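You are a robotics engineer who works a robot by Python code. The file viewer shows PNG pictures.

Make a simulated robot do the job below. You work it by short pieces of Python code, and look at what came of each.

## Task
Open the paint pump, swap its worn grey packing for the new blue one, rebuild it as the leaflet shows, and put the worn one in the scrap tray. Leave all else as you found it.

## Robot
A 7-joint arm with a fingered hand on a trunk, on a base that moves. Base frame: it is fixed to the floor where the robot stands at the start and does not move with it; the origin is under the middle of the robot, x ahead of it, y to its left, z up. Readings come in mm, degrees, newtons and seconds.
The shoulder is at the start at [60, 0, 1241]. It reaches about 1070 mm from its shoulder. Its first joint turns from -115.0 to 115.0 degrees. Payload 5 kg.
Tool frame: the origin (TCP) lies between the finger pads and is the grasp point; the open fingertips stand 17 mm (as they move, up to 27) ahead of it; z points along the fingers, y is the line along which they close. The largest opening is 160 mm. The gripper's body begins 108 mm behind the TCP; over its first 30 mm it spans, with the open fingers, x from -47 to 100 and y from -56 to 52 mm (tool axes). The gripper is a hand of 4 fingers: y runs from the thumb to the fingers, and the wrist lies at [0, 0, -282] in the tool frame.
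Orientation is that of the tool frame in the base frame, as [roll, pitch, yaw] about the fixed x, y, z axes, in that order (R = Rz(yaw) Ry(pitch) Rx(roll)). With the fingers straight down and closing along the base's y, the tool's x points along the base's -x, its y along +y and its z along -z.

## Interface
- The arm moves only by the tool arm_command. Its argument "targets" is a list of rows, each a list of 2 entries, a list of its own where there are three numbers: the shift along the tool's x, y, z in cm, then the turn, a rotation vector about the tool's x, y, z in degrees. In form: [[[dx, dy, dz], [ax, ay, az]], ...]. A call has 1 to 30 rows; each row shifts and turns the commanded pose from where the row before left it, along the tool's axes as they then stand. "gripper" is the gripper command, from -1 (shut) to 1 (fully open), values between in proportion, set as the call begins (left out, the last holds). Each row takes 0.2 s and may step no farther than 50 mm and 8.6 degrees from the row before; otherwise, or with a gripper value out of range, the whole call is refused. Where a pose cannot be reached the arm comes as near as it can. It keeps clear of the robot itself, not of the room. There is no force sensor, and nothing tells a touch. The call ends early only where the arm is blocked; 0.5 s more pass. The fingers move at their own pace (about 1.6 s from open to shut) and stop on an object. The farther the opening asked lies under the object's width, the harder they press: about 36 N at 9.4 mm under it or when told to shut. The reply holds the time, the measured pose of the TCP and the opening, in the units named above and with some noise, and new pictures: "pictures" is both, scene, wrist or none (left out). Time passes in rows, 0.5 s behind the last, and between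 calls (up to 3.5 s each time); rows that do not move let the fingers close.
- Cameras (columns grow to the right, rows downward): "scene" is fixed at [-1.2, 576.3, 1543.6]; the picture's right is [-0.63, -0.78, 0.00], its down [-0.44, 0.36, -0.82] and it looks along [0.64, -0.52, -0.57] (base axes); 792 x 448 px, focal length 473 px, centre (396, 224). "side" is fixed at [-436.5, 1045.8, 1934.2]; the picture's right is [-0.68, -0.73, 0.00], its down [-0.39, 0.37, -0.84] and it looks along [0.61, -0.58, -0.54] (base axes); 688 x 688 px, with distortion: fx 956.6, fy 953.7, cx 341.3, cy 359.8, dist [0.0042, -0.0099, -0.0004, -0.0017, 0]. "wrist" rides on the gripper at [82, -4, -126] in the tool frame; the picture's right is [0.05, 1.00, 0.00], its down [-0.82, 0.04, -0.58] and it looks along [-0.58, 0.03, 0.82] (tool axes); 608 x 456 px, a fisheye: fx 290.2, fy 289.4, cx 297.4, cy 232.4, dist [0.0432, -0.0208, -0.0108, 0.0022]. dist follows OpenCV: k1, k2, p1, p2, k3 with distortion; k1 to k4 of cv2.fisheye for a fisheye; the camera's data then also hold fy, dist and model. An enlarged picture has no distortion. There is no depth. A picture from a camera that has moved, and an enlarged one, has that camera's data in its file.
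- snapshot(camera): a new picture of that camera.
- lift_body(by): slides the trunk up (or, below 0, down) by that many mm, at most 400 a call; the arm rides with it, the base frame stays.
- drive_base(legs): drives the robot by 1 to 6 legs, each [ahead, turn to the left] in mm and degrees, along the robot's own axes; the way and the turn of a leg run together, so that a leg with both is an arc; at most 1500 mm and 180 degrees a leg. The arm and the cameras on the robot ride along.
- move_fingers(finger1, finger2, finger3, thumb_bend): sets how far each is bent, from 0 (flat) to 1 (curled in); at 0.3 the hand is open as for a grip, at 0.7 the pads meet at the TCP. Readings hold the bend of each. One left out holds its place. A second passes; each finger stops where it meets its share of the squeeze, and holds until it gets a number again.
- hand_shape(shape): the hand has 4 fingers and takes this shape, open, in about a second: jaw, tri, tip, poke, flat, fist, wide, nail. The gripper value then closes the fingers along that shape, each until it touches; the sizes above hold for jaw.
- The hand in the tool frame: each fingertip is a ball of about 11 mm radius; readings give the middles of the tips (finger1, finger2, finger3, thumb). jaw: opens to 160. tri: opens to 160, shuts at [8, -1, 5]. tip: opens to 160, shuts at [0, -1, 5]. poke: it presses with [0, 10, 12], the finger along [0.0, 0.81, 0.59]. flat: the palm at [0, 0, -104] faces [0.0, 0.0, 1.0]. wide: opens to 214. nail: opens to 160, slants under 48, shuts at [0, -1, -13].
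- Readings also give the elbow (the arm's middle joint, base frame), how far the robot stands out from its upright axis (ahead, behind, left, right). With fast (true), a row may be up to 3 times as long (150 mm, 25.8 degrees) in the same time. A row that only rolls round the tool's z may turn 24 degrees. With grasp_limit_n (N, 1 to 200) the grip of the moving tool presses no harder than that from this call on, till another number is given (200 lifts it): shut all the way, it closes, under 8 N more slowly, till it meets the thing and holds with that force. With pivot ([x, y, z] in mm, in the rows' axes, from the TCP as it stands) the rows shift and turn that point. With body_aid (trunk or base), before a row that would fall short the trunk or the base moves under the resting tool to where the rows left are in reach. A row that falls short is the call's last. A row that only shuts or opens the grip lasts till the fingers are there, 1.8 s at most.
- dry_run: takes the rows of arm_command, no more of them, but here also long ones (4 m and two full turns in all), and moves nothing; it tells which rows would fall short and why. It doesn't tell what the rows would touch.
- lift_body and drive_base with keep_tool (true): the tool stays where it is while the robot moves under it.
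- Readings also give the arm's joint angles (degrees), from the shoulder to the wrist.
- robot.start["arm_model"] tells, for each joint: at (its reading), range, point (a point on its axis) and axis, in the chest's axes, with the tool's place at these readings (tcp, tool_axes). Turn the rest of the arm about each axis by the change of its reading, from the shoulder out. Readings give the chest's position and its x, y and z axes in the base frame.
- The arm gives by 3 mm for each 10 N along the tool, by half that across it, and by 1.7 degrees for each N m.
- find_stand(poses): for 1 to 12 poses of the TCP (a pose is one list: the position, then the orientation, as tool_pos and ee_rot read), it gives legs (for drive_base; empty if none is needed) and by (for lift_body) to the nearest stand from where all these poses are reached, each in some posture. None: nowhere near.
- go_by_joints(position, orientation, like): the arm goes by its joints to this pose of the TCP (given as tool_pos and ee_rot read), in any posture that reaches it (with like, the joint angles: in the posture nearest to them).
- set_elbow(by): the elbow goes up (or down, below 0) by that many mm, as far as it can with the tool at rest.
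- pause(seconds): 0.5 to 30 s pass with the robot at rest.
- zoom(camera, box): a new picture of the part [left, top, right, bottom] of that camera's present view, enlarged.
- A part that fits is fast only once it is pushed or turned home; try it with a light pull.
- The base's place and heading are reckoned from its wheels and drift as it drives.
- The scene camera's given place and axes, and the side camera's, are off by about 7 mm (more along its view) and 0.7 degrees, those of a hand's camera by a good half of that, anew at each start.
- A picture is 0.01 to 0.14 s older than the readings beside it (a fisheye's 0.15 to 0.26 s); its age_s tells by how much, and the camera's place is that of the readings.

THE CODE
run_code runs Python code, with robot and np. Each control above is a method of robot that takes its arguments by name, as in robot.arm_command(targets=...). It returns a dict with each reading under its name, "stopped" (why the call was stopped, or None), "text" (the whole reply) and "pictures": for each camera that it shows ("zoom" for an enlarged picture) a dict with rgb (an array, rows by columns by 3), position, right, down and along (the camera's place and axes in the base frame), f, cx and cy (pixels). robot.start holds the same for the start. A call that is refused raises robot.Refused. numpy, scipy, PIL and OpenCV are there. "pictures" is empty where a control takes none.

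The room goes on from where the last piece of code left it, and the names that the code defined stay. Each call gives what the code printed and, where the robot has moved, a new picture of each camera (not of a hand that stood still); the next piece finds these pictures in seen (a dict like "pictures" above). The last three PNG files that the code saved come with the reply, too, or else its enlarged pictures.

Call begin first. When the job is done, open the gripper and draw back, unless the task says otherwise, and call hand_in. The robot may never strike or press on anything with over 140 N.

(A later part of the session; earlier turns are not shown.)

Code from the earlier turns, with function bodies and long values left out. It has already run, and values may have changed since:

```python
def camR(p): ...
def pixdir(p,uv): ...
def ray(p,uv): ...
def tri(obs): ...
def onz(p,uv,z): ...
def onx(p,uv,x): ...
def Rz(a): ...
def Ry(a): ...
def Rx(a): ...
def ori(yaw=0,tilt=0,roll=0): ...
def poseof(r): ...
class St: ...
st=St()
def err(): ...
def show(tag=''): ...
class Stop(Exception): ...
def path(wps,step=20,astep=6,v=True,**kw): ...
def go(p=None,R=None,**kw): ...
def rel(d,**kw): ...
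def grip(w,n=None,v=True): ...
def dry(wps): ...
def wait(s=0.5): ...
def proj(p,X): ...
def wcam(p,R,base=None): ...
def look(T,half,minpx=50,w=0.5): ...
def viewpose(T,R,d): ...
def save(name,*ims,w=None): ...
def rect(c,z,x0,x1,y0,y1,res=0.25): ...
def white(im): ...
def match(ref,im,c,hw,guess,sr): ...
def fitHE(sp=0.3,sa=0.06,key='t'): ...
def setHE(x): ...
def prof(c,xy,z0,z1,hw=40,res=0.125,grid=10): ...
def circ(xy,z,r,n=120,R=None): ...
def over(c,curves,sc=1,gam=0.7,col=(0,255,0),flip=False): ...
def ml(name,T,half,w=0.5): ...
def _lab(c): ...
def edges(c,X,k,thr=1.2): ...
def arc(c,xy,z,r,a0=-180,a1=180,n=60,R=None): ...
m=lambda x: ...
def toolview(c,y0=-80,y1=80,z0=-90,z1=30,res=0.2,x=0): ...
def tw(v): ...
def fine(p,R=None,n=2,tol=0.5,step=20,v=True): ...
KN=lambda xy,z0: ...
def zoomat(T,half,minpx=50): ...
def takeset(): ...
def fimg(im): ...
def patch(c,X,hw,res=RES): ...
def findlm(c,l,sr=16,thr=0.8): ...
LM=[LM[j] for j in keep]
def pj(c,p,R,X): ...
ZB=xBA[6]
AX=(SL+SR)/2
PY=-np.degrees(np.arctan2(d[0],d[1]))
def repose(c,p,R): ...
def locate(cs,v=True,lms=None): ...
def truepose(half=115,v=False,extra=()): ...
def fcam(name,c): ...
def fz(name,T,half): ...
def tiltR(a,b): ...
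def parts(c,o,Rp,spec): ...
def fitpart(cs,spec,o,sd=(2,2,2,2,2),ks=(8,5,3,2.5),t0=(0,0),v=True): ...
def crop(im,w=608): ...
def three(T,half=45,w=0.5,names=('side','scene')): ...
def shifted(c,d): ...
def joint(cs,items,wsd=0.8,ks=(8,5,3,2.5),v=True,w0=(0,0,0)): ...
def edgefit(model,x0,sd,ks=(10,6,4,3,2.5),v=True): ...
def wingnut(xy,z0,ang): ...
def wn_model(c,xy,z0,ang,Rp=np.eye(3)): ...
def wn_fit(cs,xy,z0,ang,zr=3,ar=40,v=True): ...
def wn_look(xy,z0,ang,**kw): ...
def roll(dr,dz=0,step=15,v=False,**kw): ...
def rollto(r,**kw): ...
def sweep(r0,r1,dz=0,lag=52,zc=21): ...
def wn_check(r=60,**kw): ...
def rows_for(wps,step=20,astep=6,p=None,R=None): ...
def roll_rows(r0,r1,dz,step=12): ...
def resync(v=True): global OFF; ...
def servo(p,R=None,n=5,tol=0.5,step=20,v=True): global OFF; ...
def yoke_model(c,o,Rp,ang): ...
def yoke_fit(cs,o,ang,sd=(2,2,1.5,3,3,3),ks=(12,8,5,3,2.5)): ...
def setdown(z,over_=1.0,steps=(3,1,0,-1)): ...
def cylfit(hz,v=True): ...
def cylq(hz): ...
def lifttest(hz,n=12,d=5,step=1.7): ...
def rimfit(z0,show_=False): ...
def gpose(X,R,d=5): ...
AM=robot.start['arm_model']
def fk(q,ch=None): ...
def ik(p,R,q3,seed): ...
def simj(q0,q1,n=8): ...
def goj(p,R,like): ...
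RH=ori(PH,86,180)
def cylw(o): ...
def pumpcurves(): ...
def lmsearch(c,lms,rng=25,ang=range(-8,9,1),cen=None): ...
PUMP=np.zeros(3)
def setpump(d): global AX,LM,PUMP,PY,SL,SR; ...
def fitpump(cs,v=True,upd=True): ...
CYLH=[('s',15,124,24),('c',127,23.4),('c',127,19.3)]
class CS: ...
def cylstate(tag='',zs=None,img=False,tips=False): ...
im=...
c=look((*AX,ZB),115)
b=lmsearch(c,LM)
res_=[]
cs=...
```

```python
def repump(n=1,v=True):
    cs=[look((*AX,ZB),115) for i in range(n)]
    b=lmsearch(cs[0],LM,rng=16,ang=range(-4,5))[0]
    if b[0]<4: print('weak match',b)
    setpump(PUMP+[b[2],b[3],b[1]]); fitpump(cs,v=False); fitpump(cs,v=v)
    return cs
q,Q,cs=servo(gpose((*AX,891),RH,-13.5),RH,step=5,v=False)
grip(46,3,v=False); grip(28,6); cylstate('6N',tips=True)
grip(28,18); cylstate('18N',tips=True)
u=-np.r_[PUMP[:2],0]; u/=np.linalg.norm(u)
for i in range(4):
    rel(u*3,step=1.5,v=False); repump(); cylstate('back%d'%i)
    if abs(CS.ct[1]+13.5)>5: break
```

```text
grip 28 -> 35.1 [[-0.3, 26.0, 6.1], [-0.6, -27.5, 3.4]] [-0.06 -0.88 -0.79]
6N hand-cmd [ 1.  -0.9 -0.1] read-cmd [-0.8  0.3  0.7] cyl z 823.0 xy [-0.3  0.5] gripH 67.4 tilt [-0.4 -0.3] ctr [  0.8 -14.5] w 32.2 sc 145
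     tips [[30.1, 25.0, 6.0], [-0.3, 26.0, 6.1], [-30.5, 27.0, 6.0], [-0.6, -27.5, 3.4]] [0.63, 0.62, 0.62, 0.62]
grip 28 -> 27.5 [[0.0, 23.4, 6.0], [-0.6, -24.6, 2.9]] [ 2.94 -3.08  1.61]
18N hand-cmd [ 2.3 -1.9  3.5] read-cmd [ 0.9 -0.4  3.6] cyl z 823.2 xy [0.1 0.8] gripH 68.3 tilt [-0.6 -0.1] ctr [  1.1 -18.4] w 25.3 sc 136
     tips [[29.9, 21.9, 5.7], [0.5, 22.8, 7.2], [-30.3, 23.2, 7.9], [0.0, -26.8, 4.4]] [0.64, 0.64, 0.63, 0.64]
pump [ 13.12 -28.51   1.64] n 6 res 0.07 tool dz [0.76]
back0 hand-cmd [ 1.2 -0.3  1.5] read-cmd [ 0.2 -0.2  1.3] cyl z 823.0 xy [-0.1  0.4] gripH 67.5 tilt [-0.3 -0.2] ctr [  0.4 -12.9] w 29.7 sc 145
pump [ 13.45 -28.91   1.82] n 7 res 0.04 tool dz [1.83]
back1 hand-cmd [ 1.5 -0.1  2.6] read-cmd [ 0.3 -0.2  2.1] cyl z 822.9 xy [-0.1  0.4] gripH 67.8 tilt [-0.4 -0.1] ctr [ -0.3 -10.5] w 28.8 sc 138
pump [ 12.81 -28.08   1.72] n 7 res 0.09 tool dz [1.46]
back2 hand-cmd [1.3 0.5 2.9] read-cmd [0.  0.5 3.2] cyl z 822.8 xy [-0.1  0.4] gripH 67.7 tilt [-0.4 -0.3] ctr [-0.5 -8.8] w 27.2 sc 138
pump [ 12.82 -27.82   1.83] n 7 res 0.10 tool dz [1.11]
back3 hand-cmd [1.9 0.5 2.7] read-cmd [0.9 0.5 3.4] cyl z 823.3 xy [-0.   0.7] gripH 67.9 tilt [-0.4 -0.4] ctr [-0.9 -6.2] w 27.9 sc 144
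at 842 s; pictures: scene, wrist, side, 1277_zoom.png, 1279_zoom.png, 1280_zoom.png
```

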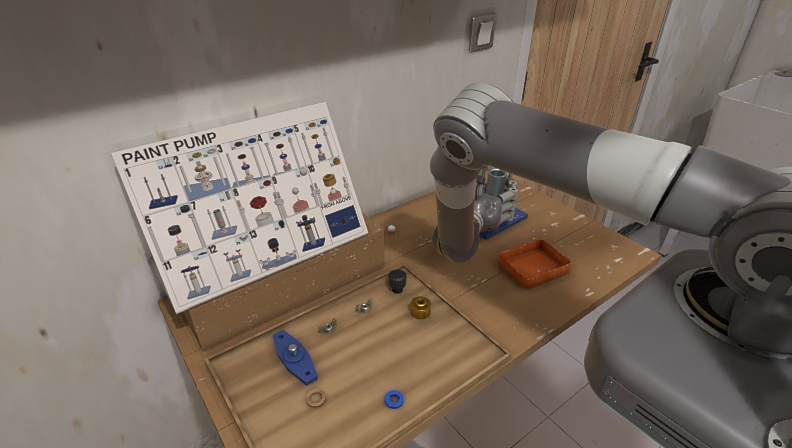

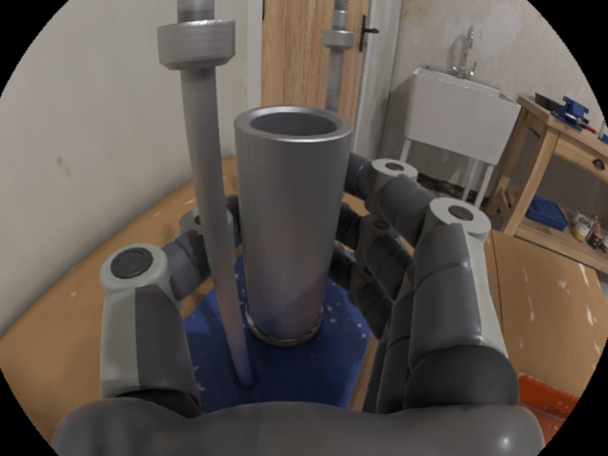

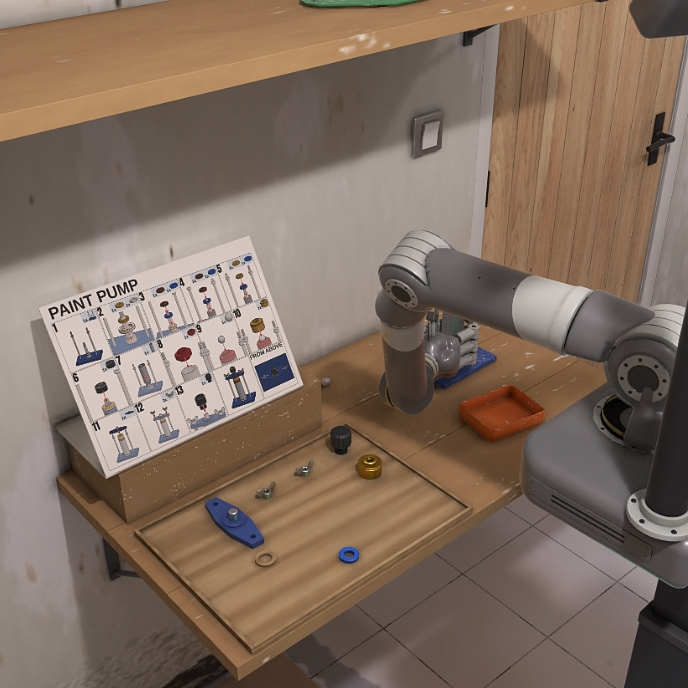

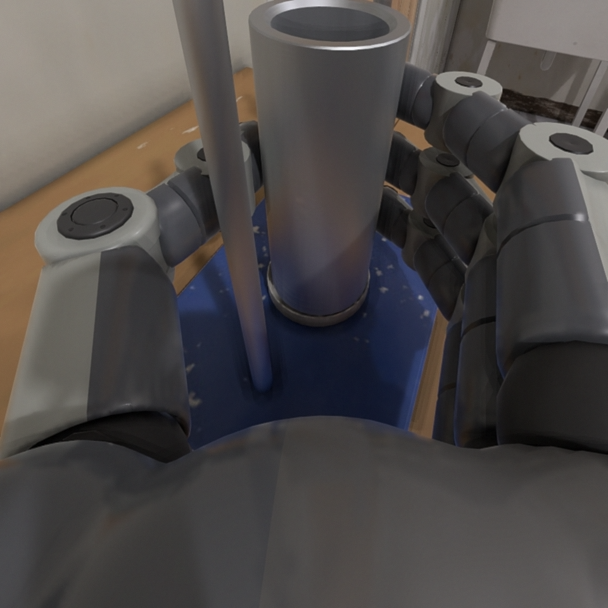

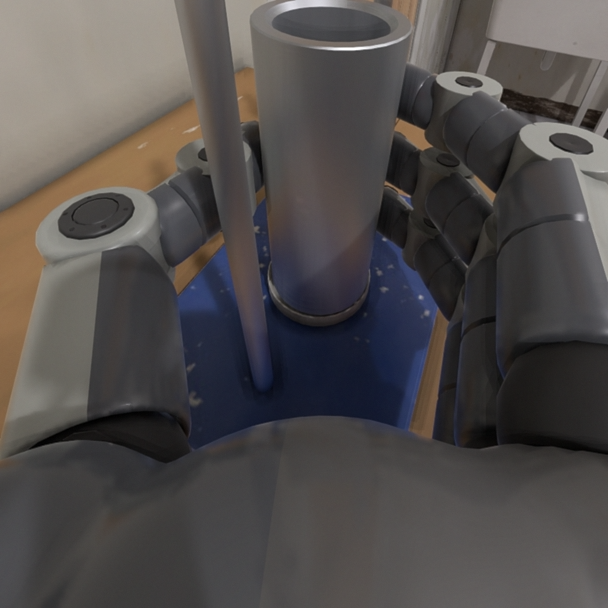

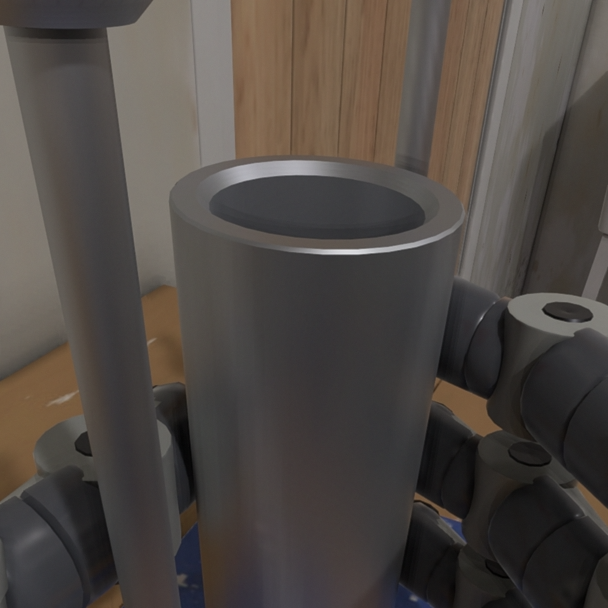

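```python
for i in range(6):
    wait(0.5); print(st.r['width'],st.r['fingertips'],np.round(st.R.T@err()[0],1),np.round(err()[1],2))
a=look(tw((30,26,4)),25,minpx=40); b=look(tw((0,-26,4)),25,minpx=40); c=fz('scene',tw((10,0,0)),55)
save('a',a,b,crop(c['rgb']))
```

```text
27.7 [[30.1, 25.8, 7.2], [0.0, 26.0, 7.7], [-30.0, 26.4, 7.5], [-0.1, -30.8, 5.6]] [0.9 0.5 3.3] [-0.03  0.07 -0.1 ]
29.3 [[29.8, 26.2, 6.1], [-0.2, 26.8, 8.0], [-29.9, 28.6, 9.0], [0.0, -31.8, 5.4]] [0.  0.7 4.8] [ 0.05  0.14 -0.2 ]
28.5 [[29.4, 25.2, 6.9], [0.1, 25.7, 7.0], [-30.0, 26.7, 8.4], [0.3, -30.9, 5.0]] [0.3 0.9 5.2] [-0.12  0.02 -0.1 ]
28.4 [[29.4, 25.2, 6.9], [0.0, 27.5, 8.4], [-29.7, 27.8, 7.3], [0.3, -29.6, 6.5]] [0.3 0.8 4.2] [-0.21 -0.02  0.1 ]
29.2 [[29.4, 25.2, 6.9], [-0.5, 26.6, 7.1], [-29.5, 26.2, 7.1], [-0.4, -30.7, 4.9]] [-1.5  0.2  0.5] [0.04 0.16 0.3 ]
28.7 [[29.4, 25.2, 6.9], [0.8, 25.9, 7.0], [-29.5, 26.2, 7.1], [-0.4, -30.7, 4.9]] [-1.2  0.5  0.7] [0.04 0.16 0.  ]
at 847 s; pictures: scene, wrist, side, a.png
```

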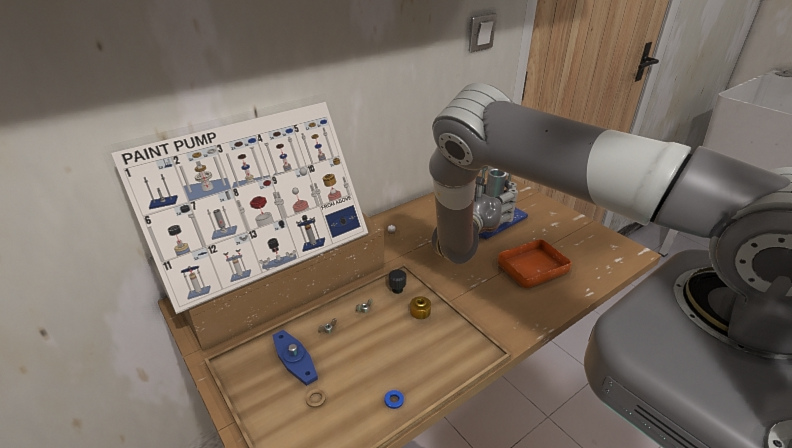

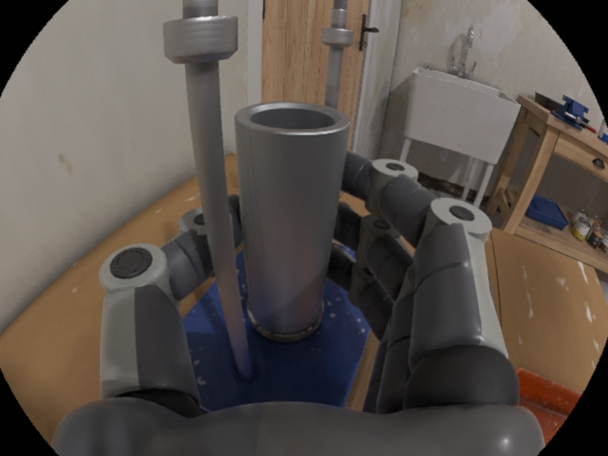

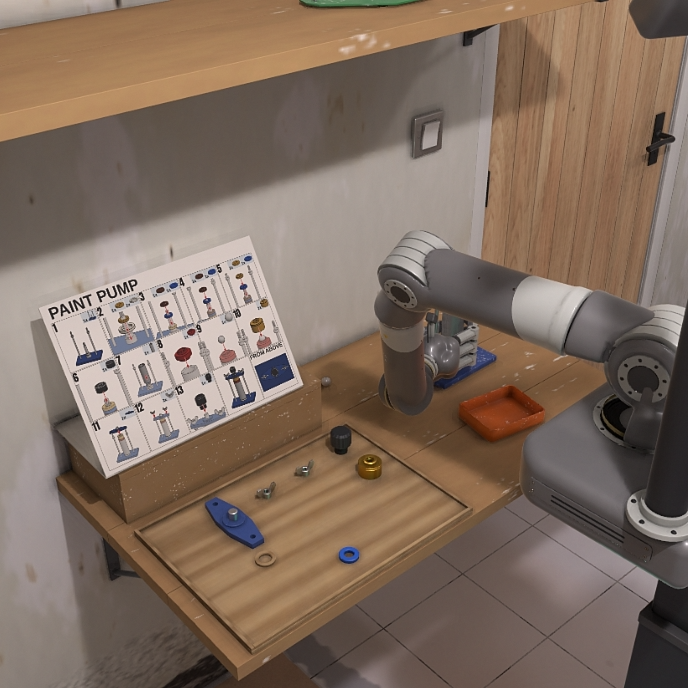

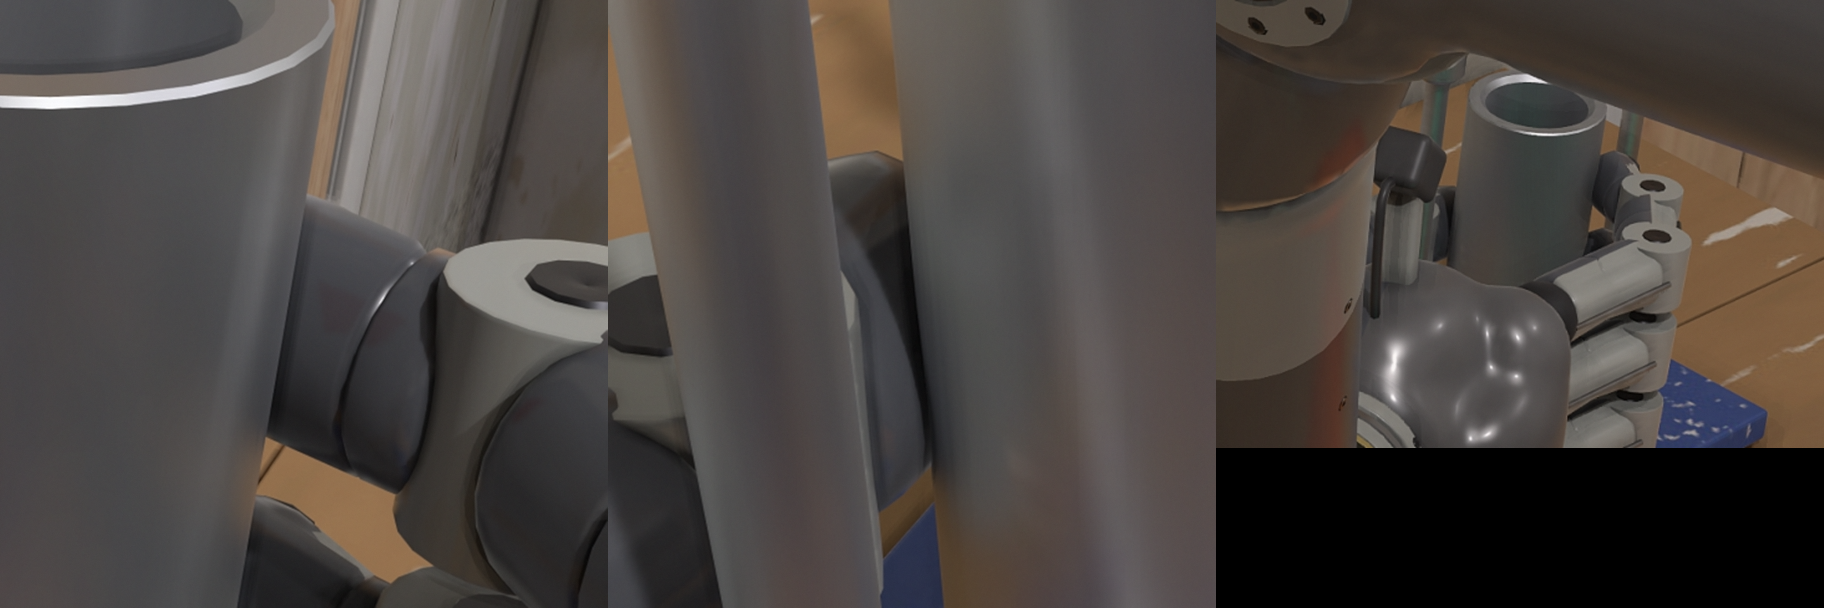

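```python
repump(); cylstate('now',tips=True)
cylstate('now',tips=True)
grip(40); cylstate('40',tips=True)
grip(55); repump(2); cylstate('55',tips=True)
```

```text
pump [ 13.59 -29.23   1.82] n 5 res 0.16 tool dz [1.48]
now hand-cmd [0.8 0.4 1.4] read-cmd [-0.4  0.2  0.2] cyl z 823.1 xy [0.2 0.5] gripH 67.0 tilt [-0.3 -0.2] ctr [-1.4 -2.7] w 28.8 sc 141
     tips [[30.6, 24.7, 7.3], [-0.5, 25.9, 7.3], [-29.5, 26.2, 7.1], [-0.7, -31.3, 5.4]] [0.62, 0.62, 0.62, 0.62]
now hand-cmd [0.4 0.4 1.1] read-cmd [-0.4  0.1 -0.1] cyl z 822.8 xy [-0.   0.3] gripH 66.9 tilt [-0.3 -0.2] ctr [-1.1 -2.4] w 29.8 sc 143
     tips [[30.0, 25.8, 6.6], [-0.5, 25.9, 7.3], [-29.5, 26.2, 7.1], [-0.7, -31.3, 5.4]] [0.62, 0.62, 0.62, 0.62]
grip 40 -> 39.6 [[-0.2, 31.2, 7.1], [-0.3, -34.4, 4.5]] [-0.04 -0.79 -0.33]
40 hand-cmd [0.5 0.1 1. ] read-cmd [-0.3  0.2  0.8] cyl z 822.9 xy [0.  0.5] gripH 67.0 tilt [-0.2 -0.1] ctr [-1.  -2.3] w 39.1 sc 142
     tips [[29.5, 30.8, 7.3], [-0.2, 31.2, 7.1], [-29.2, 30.7, 7.5], [-0.3, -34.4, 4.5]] [0.6, 0.6, 0.6, 0.6]
grip 55 -> 56.1 [[0.7, 37.6, 6.5], [0.1, -41.2, 3.9]] [-0.24 -0.69 -0.33]
pump [ 13.26 -29.01   1.86] n 22 res 0.05 tool dz [0.71 0.7 ]
55 hand-cmd [0.4 0.4 0.5] read-cmd [-0.3  0.4  0.6] cyl z 822.8 xy [0.1 0.3] gripH 67.0 tilt [-0.1 -0.1] ctr [-1.  -1.9] w 56.2 sc 147
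     tips [[29.8, 37.7, 6.2], [0.7, 37.6, 6.5], [-29.8, 38.1, 6.0], [0.1, -41.2, 3.9]] [0.57, 0.56, 0.56, 0.56]
at 854 s; pictures: scene, wrist, side, 1310_zoom.png, 1312_zoom.png, 1313_zoom.png
```

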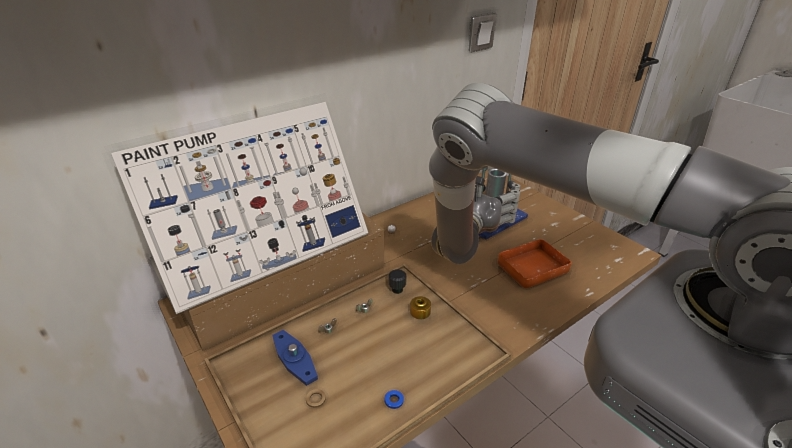

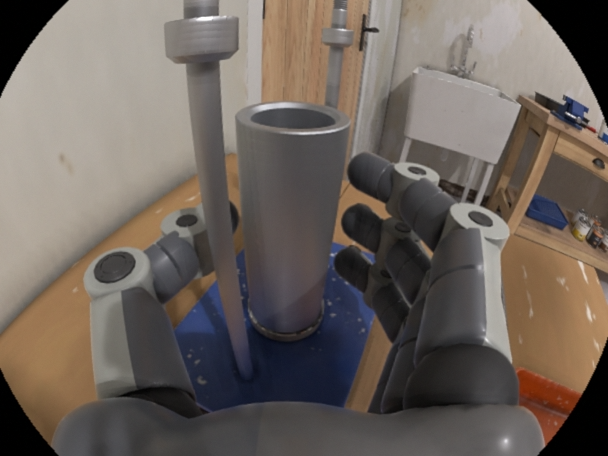

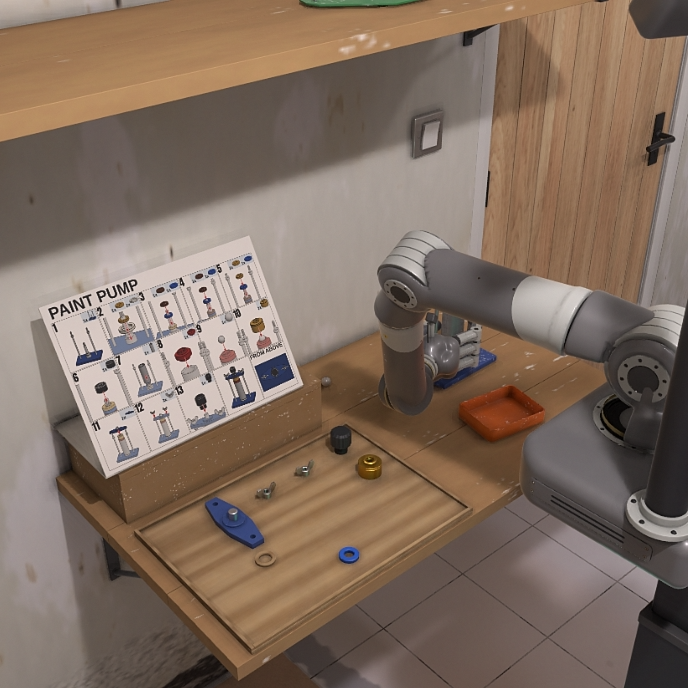

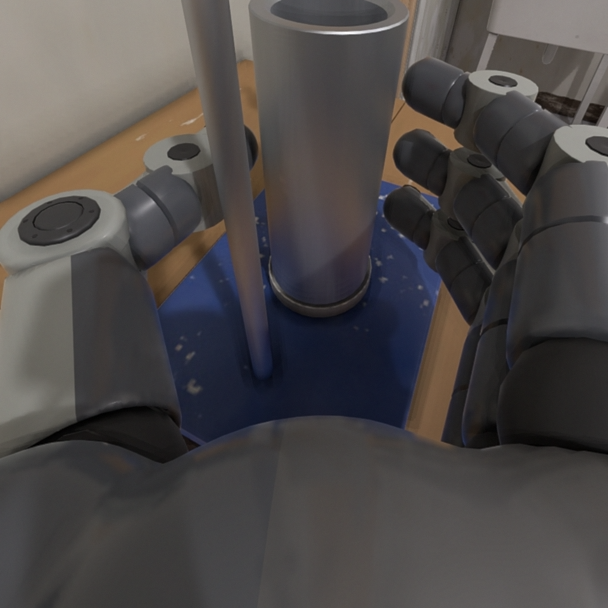

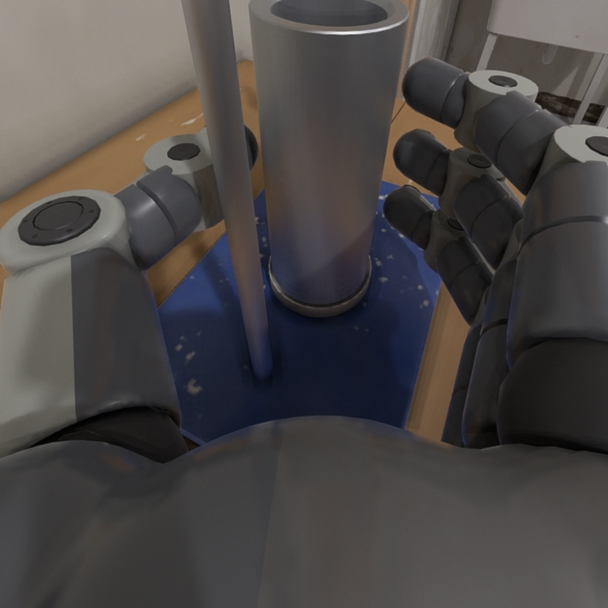

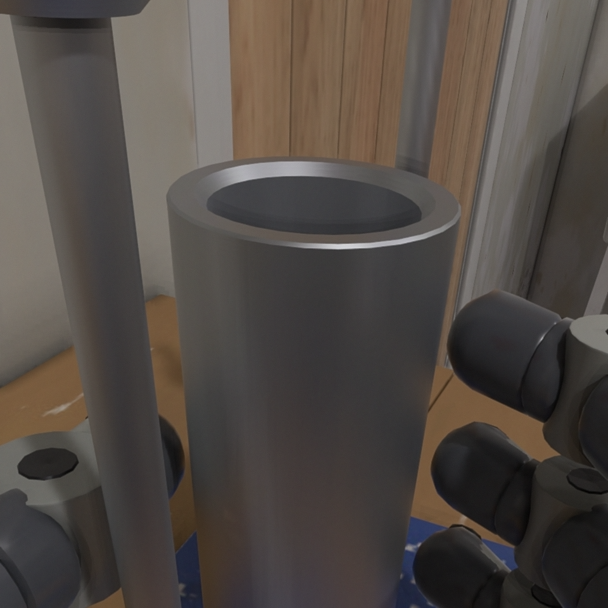

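```python
q,Q,cs=servo(gpose((*AX,891),RH,-1.0),RH,step=5,v=False,tol=0.4)
grip(46,200,v=False); cylstate('46',tips=True)
ok=True
for w in (42,38.5):
    grip(w,v=False); cylstate('cmd%g'%w,tips=True)
    if abs(CS.ct[1]+1)>2: ok=False; break
if ok:
  for i in range(8):
    rel((0,0,0.7),v=False); cylstate('up%d'%(i+1),tips=True)
    if abs(CS.ct[1]+1)>3 or CS.gh>71: break
grip(55)
```

```text
46 hand-cmd [ 0.2 -0.2  0.2] read-cmd [-0.9  0.1 -0.1] cyl z 822.7 xy [-0.1  0.4] gripH 67.6 tilt [-0.2 -0.1] ctr [ 0.3 -1.5] w 45.5 sc 143
     tips [[29.7, 34.4, 5.9], [-0.5, 34.2, 7.6], [-30.0, 34.5, 7.5], [0.6, -35.3, 4.3]] [0.58, 0.58, 0.58, 0.58]
cmd42 hand-cmd [ 0.3 -0.1  0.3] read-cmd [-0.8  0.2  0.1] cyl z 822.8 xy [0.  0.4] gripH 67.6 tilt [-0.2 -0.1] ctr [ 0.1 -1.6] w 42.5 sc 141
     tips [[29.5, 31.9, 6.0], [-0.1, 31.7, 6.2], [-29.5, 31.9, 6.1], [0.1, -35.0, 4.0]] [0.59, 0.59, 0.59, 0.59]
cmd38.5 hand-cmd [ 0.4 -0.3  0.2] read-cmd [-0.9  0.  -0. ] cyl z 823.0 xy [-0.1  0.4] gripH 67.5 tilt [-0.3 -0.2] ctr [ 0.5 -1.7] w 35.9 sc 130
     tips [[29.6, 29.4, 5.9], [-0.4, 29.0, 5.8], [-30.2, 28.8, 7.2], [-0.2, -30.0, 4.2]] [0.61, 0.61, 0.6, 0.61]
up1 hand-cmd [ 0.4 -0.3  0.1] read-cmd [-0.1 -0.9  0.3] cyl z 823.1 xy [-0.2  0.4] gripH 68.2 tilt [-0.3 -0.2] ctr [ 0.4 -1.7] w 35.6 sc 135
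     tips [[29.6, 29.4, 5.9], [-0.4, 29.0, 5.8], [-30.2, 28.8, 7.2], [0.2, -30.4, 3.2]] [0.61, 0.61, 0.6, 0.61]
up2 hand-cmd [ 0.5 -0.3  0.5] read-cmd [-1.  -0.8  0.4] cyl z 822.9 xy [-0.1  0.5] gripH 69.1 tilt [-0.3 -0.2] ctr [ 0.3 -2.2] w 37.4 sc 133
     tips [[29.6, 29.4, 5.9], [-0.4, 29.0, 5.8], [-30.2, 30.0, 6.2], [0.2, -30.4, 3.2]] [0.61, 0.61, 0.6, 0.61]
up3 hand-cmd [ 0.5 -0.4  0.5] read-cmd [-0.1 -0.3  0.2] cyl z 822.9 xy [0.  0.5] gripH 69.8 tilt [-0.3 -0.2] ctr [ 0.3 -2.2] w 37.3 sc 133
     tips [[29.6, 29.4, 5.9], [-0.4, 29.0, 5.8], [-30.2, 30.0, 6.2], [0.2, -30.4, 3.2]] [0.61, 0.61, 0.6, 0.61]
up4 hand-cmd [ 0.5 -0.5  0.7] read-cmd [-0.7 -1.4  1.4] cyl z 822.9 xy [0.  0.5] gripH 70.6 tilt [-0.2 -0.1] ctr [ 0.4 -2.4] w 37.3 sc 137
     tips [[29.6, 29.4, 5.9], [-0.4, 29.0, 5.8], [-30.2, 30.0, 6.2], [0.2, -30.4, 3.2]] [0.61, 0.61, 0.6, 0.61]
up5 hand-cmd [ 0.9 -0.5  0.9] read-cmd [-1.  -0.  -0.4] cyl z 822.9 xy [0.  0.5] gripH 71.5 tilt [-0.3 -0.1] ctr [ 0.4 -2.7] w 37.3 sc 133
     tips [[29.6, 29.4, 5.9], [-0.4, 29.0, 5.8], [-30.2, 30.0, 6.2], [0.2, -30.4, 3.2]] [0.61, 0.61, 0.6, 0.61]
grip 55 -> 54.1 [[0.2, 37.9, 5.9], [0.2, -39.5, 3.5]] [-0.13  0.6  -0.83]
at 869 s; pictures: scene, wrist, side, 1360_zoom.png, 1363_zoom.png, 1364_zoom.png
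```

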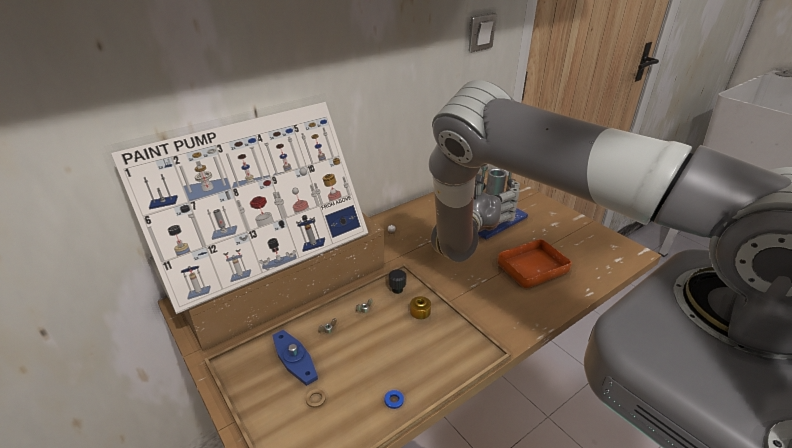

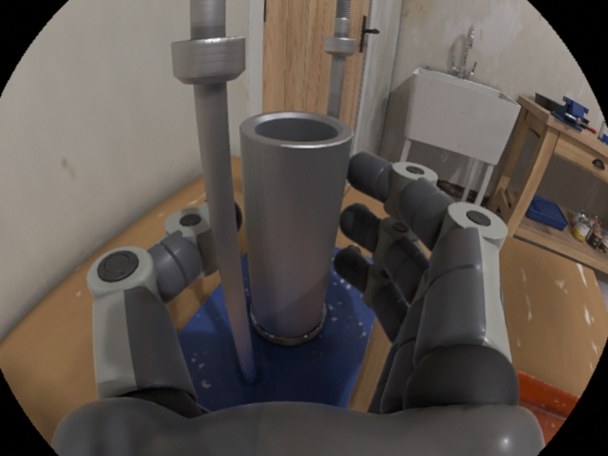

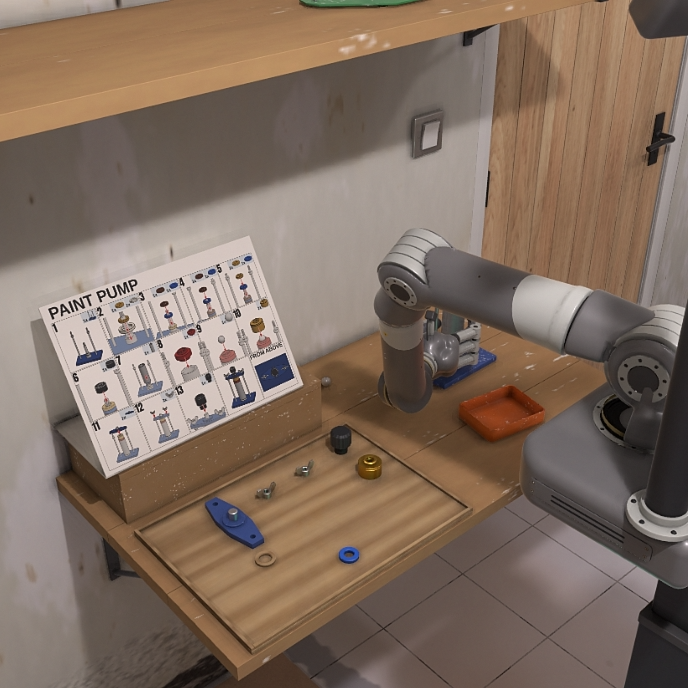

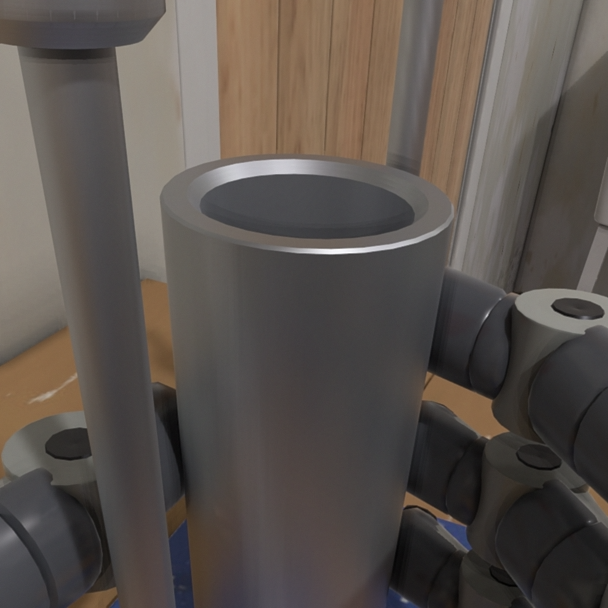

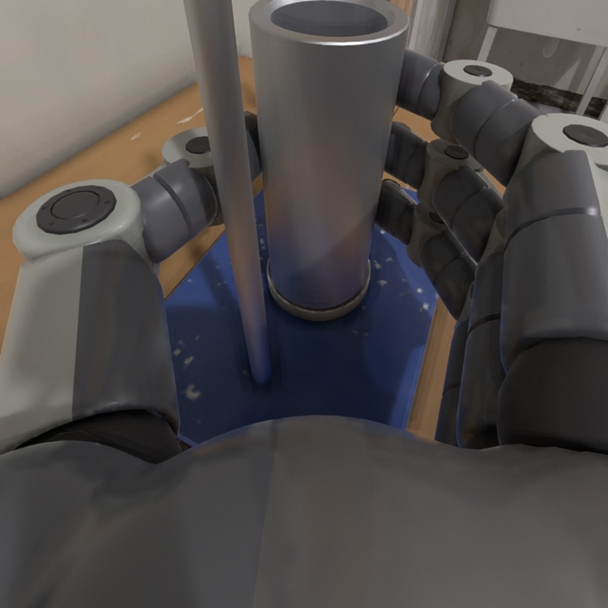

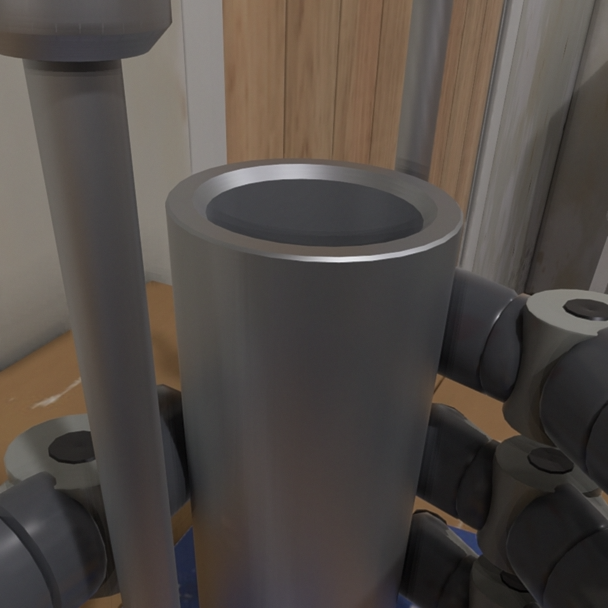

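```python
def lifttry(N,d=1.5,w=38,n=10,dz=0.7,z=891):
    q,Q,cs=servo(gpose((*AX,z),RH,d),RH,step=5,v=False,tol=0.4)
    grip(47,4,v=False); grip(w,4,v=False)
    for k in np.arange(7,N+0.1,3): grip(w,float(k),v=False); print(k,st.r['width'],end=' | ')
    print(); cylstate('N%g'%N,tips=True); g0=CS.gh
    for i in range(n):
        rel((0,0,dz),v=False); cylstate('up%d'%(i+1))
        if abs(CS.ct[1]-d)>3 or CS.gh>g0+3 or st.r['width']<39.5: print(st.r['fingertips']); return False
    return True
ok=lifttry(13)
if not ok: grip(55)
```

```text
7.0 40.6 | 10.0 39.7 | 13.0 38.5 | 
N13 hand-cmd [ 0.3 -0.1 -0.5] read-cmd [ 0.2  0.2 -0.6] cyl z 823.2 xy [-0.  -0.4] gripH 67.3 tilt [-0.1 -0.3] ctr [0.  1.8] w 36.7 sc 139
     tips [[29.4, 28.3, 6.5], [0.8, 29.7, 5.8], [-29.8, 30.2, 6.5], [-0.8, -30.8, 3.9]] [0.61, 0.6, 0.61, 0.61]
up1 hand-cmd [ 0.3 -0.1 -0.3] read-cmd [-1.2 -0.2 -0.4] cyl z 823.0 xy [-0.1 -0.3] gripH 68.2 tilt [-0.1 -0.1] ctr [-0.1  1.7] w 39.2 sc 141
[[30.4, 30.7, 5.7], [0.4, 30.5, 5.6], [-31.1, 30.3, 7.3], [0.0, -30.5, 3.6]]
grip 55 -> 55.1 [[-0.7, 37.8, 5.3], [-0.3, -39.1, 4.4]] [-0.04  0.69 -1.08]
at 883 s; pictures: scene, wrist, side, 1392_zoom.png, 1395_zoom.png, 1396_zoom.png
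```

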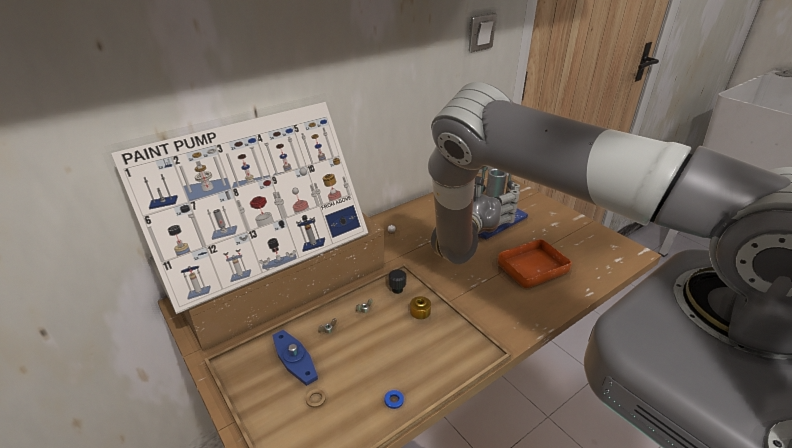

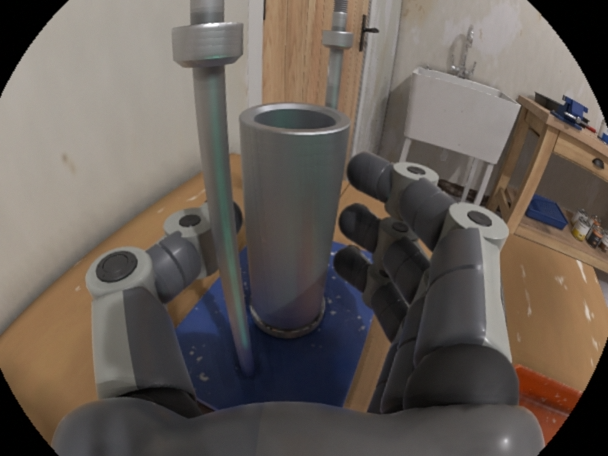

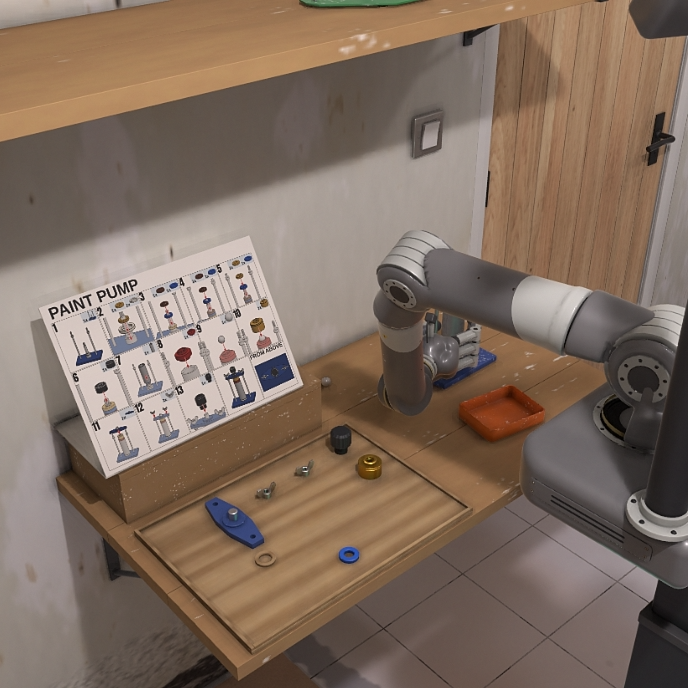

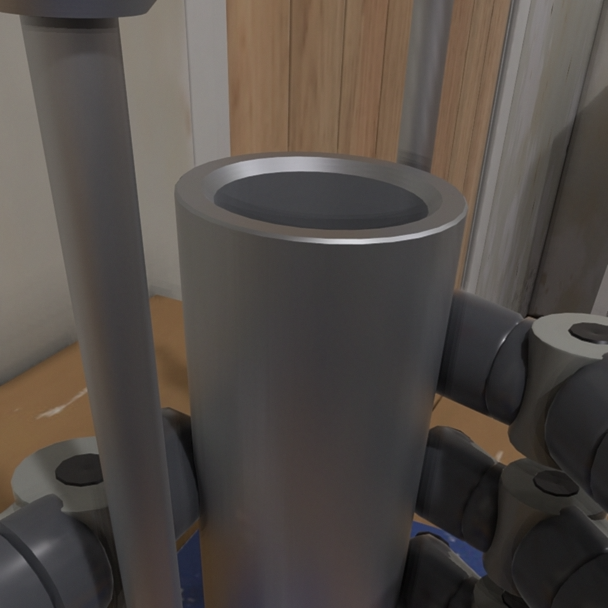

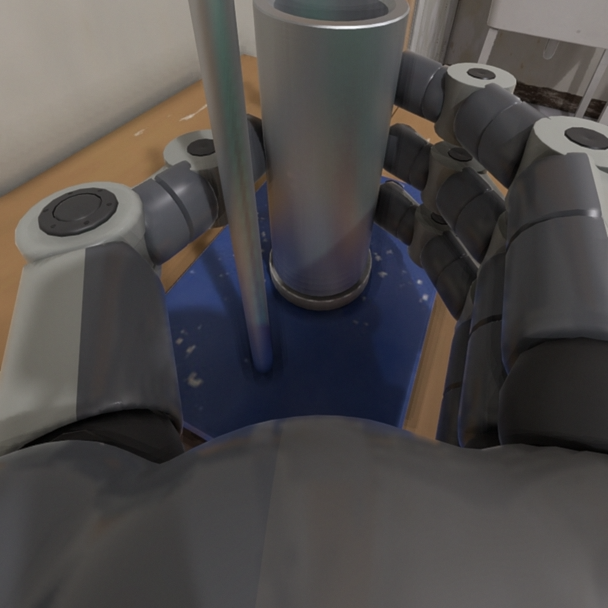

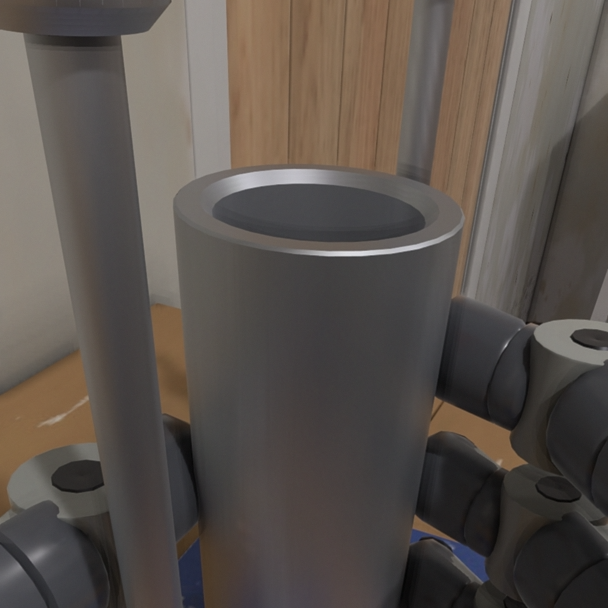

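```python
grip(75)
go(st.p-RH@[0,0,60],step=8); 
go(st.p-RH@[0,0,60],step=12)
go((st.p[0],st.p[1],1080),step=25)
q0=np.array(st.r['joint angles'])
RV=ori(PY,0,90)
for q3 in (-25,-3,15):
    q,e,pts=ik(np.array([620,-260,1130.]),RV,q3,[0,50,q3,70,-17,70,-45]); print(np.round(q),round(e,2),np.round(pts[3]),np.round(pts[5]))
q1,e,pts=ik(np.array([620,-260,1130.]),RV,-3,[0,50,-3,70,-17,70,-45]); simj(q0,q1)
print([ (j['range']) for j in AM['joints']] if 'joints' in AM else AM.keys())
```

```text
grip 75 -> 74.0 [[-0.4, 46.7, 5.8], [-0.3, -49.9, 4.2]] [-0.04  0.69 -1.08]
 pos [ 662.7 -269.3  895.2] e [ 0.97 -0.24  0.23] a [0.16 0.13 0.  ] w 74.0 q [-18, 80, -22, 93, 106, -75, 106] elb [433, 102, 1275] 
 pos [ 638.9 -214.7  900.3] e [-0.02 -0.98  1.15] a [0.16 0.13 0.1 ] w 74.0 q [-23, 79, -19, 97, 111, -79, 108] elb [420, 140, 1288] 
 pos [ 639.4 -215.3 1080. ] e [ 0.47 -1.57  0.01] a [0.23 0.22 0.  ] w 74.0 q [-26, 52, -23, 113, 106, -77, 98] elb [360, 126, 1449] 
[  8.  35. -25.  82.  -6.  78. -57.] 0.0 [ 308.  -52. 1537.] [ 620. -260. 1412.]
[ 23.  33.  -3.  82. -20.  76. -47.] 0.0 [ 285.  -97. 1544.] [ 620. -260. 1412.]
[ 35.  34.  15.  82. -31.  77. -40.] 0.0 [ 269. -134. 1542.] [ 620. -260. 1412.]
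  0.00 [ 640. -215. 1082.] z-axis [ 0.38 -0.92 -0.07] elbow [ 363.  128. 1450.] wrist [ 532.   44. 1103.]
  0.12 [ 706. -207. 1042.] z-axis [ 0.51 -0.8  -0.31] elbow [ 366.   94. 1463.] wrist [ 562.   19. 1128.]
  0.25 [ 760. -185. 1019.] z-axis [ 0.61 -0.62 -0.49] elbow [ 365.   60. 1476.] wrist [ 588.  -11. 1157.]
  0.38 [ 794. -161. 1012.] z-axis [ 0.65 -0.41 -0.64] elbow [ 360.   28. 1488.] wrist [ 610.  -46. 1191.]
  0.50 [ 802. -146. 1017.] z-axis [ 0.63 -0.21 -0.75] elbow [ 351.   -2. 1500.] wrist [ 626.  -85. 1229.]
  0.62 [ 785. -147. 1032.] z-axis [ 0.53 -0.07 -0.85] elbow [ 339.  -30. 1512.] wrist [ 636. -127. 1270.]
  0.75 [ 745. -169. 1054.] z-axis [ 0.38  0.01 -0.93] elbow [ 324.  -56. 1523.] wrist [ 639. -171. 1315.]
  0.88 [ 689. -209. 1086.] z-axis [ 0.2   0.02 -0.98] elbow [ 306.  -78. 1534.] wrist [ 633. -216. 1362.]
  1.00 [ 620. -260. 1130.] z-axis [ 0. -0. -1.] elbow [ 285.  -97. 1544.] wrist [ 620. -260. 1412.]
dict_keys(['at', 'range', 'point', 'axis', 'slides', 'tcp', 'tool_axes'])
at 889 s; pictures: scene, wrist, side
```

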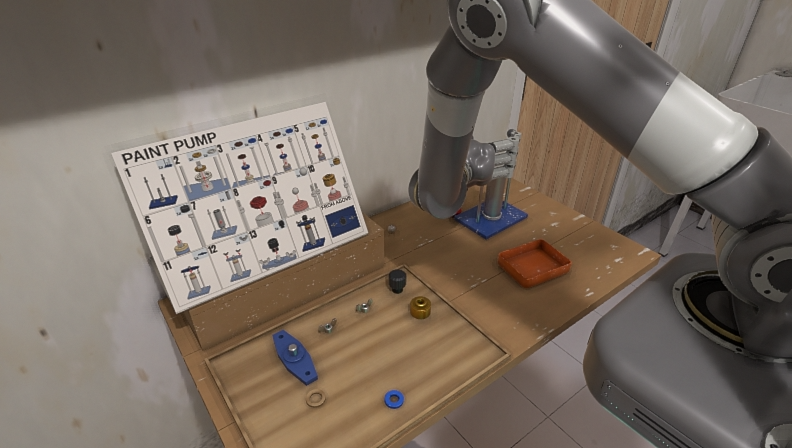

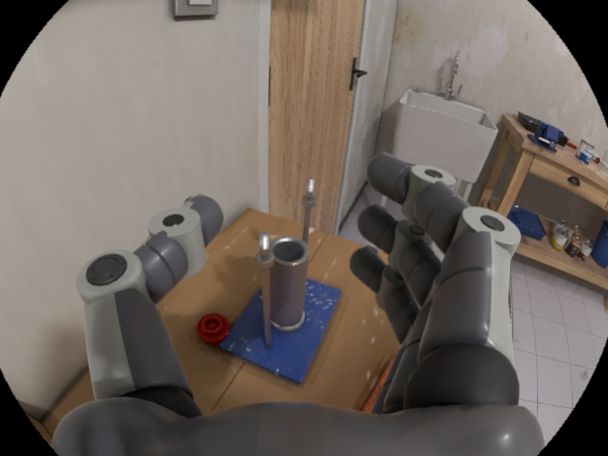

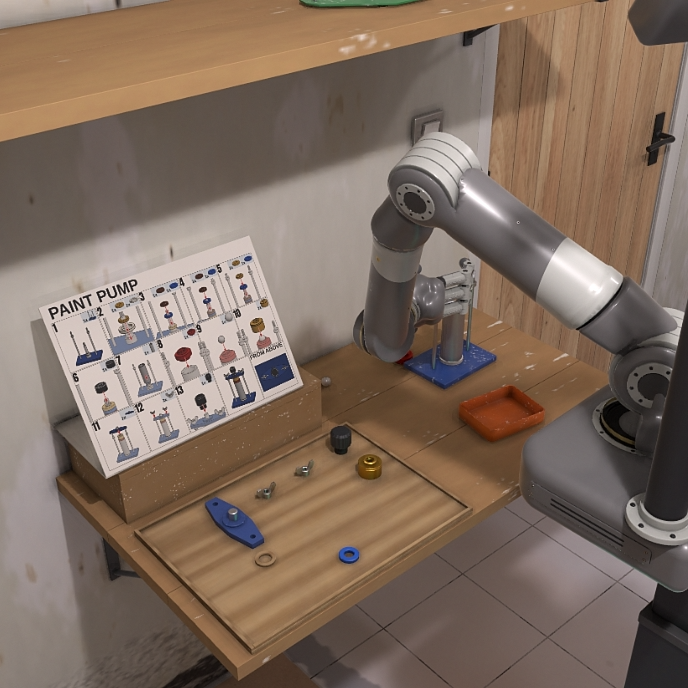

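```python
print(AM['range'])
go((530,-200,1110),step=25)
q0=np.array(st.r['joint angles'])
P1=np.array([520,-200,1110.])
q1,e,pts=ik(P1,RV,-3,[0,50,-3,70,-17,70,-45]); print(q1); simj(q0,q1)
```

```text
[[-112.0, 112.0], [-18.0, 155.0], [-147.0, 147.0], [2.0, 147.0], [-164.0, 164.0], [-164.0, 164.0], [-172.0, 172.0]]
 pos [ 529.3 -199.9 1108.6] e [-0.67  0.08 -1.45] a [0.07 0.08 0.  ] w 74.0 q [-34, 43, -25, 133, 107, -81, 108] elb [311, 146, 1500] 
[ 20.99  18.74  -3.   107.92 -15.67  62.49 -40.7 ]
  0.00 [ 530. -200. 1109.] z-axis [ 0.38 -0.92 -0.07] elbow [ 312.  147. 1499.] wrist [ 423.   59. 1130.]
  0.12 [ 582. -192. 1057.] z-axis [ 0.47 -0.82 -0.33] elbow [ 315.  112. 1513.] wrist [ 450.   40. 1149.]
  0.25 [ 627. -168. 1022.] z-axis [ 0.54 -0.65 -0.53] elbow [ 312.   77. 1527.] wrist [ 475.   15. 1173.]
  0.38 [ 658. -141. 1007.] z-axis [ 0.57 -0.45 -0.69] elbow [ 305.   45. 1541.] wrist [ 497.  -14. 1201.]
  0.50 [ 669. -119. 1008.] z-axis [ 0.55 -0.25 -0.8 ] elbow [ 292.   16. 1553.] wrist [ 514.  -48. 1232.]
  0.62 [ 658. -112. 1021.] z-axis [ 0.47 -0.1  -0.88] elbow [ 276.  -10. 1565.] wrist [ 526.  -84. 1268.]
  0.75 [ 628. -123. 1042.] z-axis [ 0.34 -0.   -0.94] elbow [ 257.  -31. 1575.] wrist [ 531. -123. 1306.]
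  0.88 [ 580. -155. 1071.] z-axis [ 0.18  0.03 -0.98] elbow [ 235.  -48. 1585.] wrist [ 529. -162. 1348.]
  1.00 [ 520. -200. 1110.] z-axis [ 0. -0. -1.] elbow [ 211.  -60. 1594.] wrist [ 520. -200. 1392.]
at 890 s; pictures: scene, wrist, side
```

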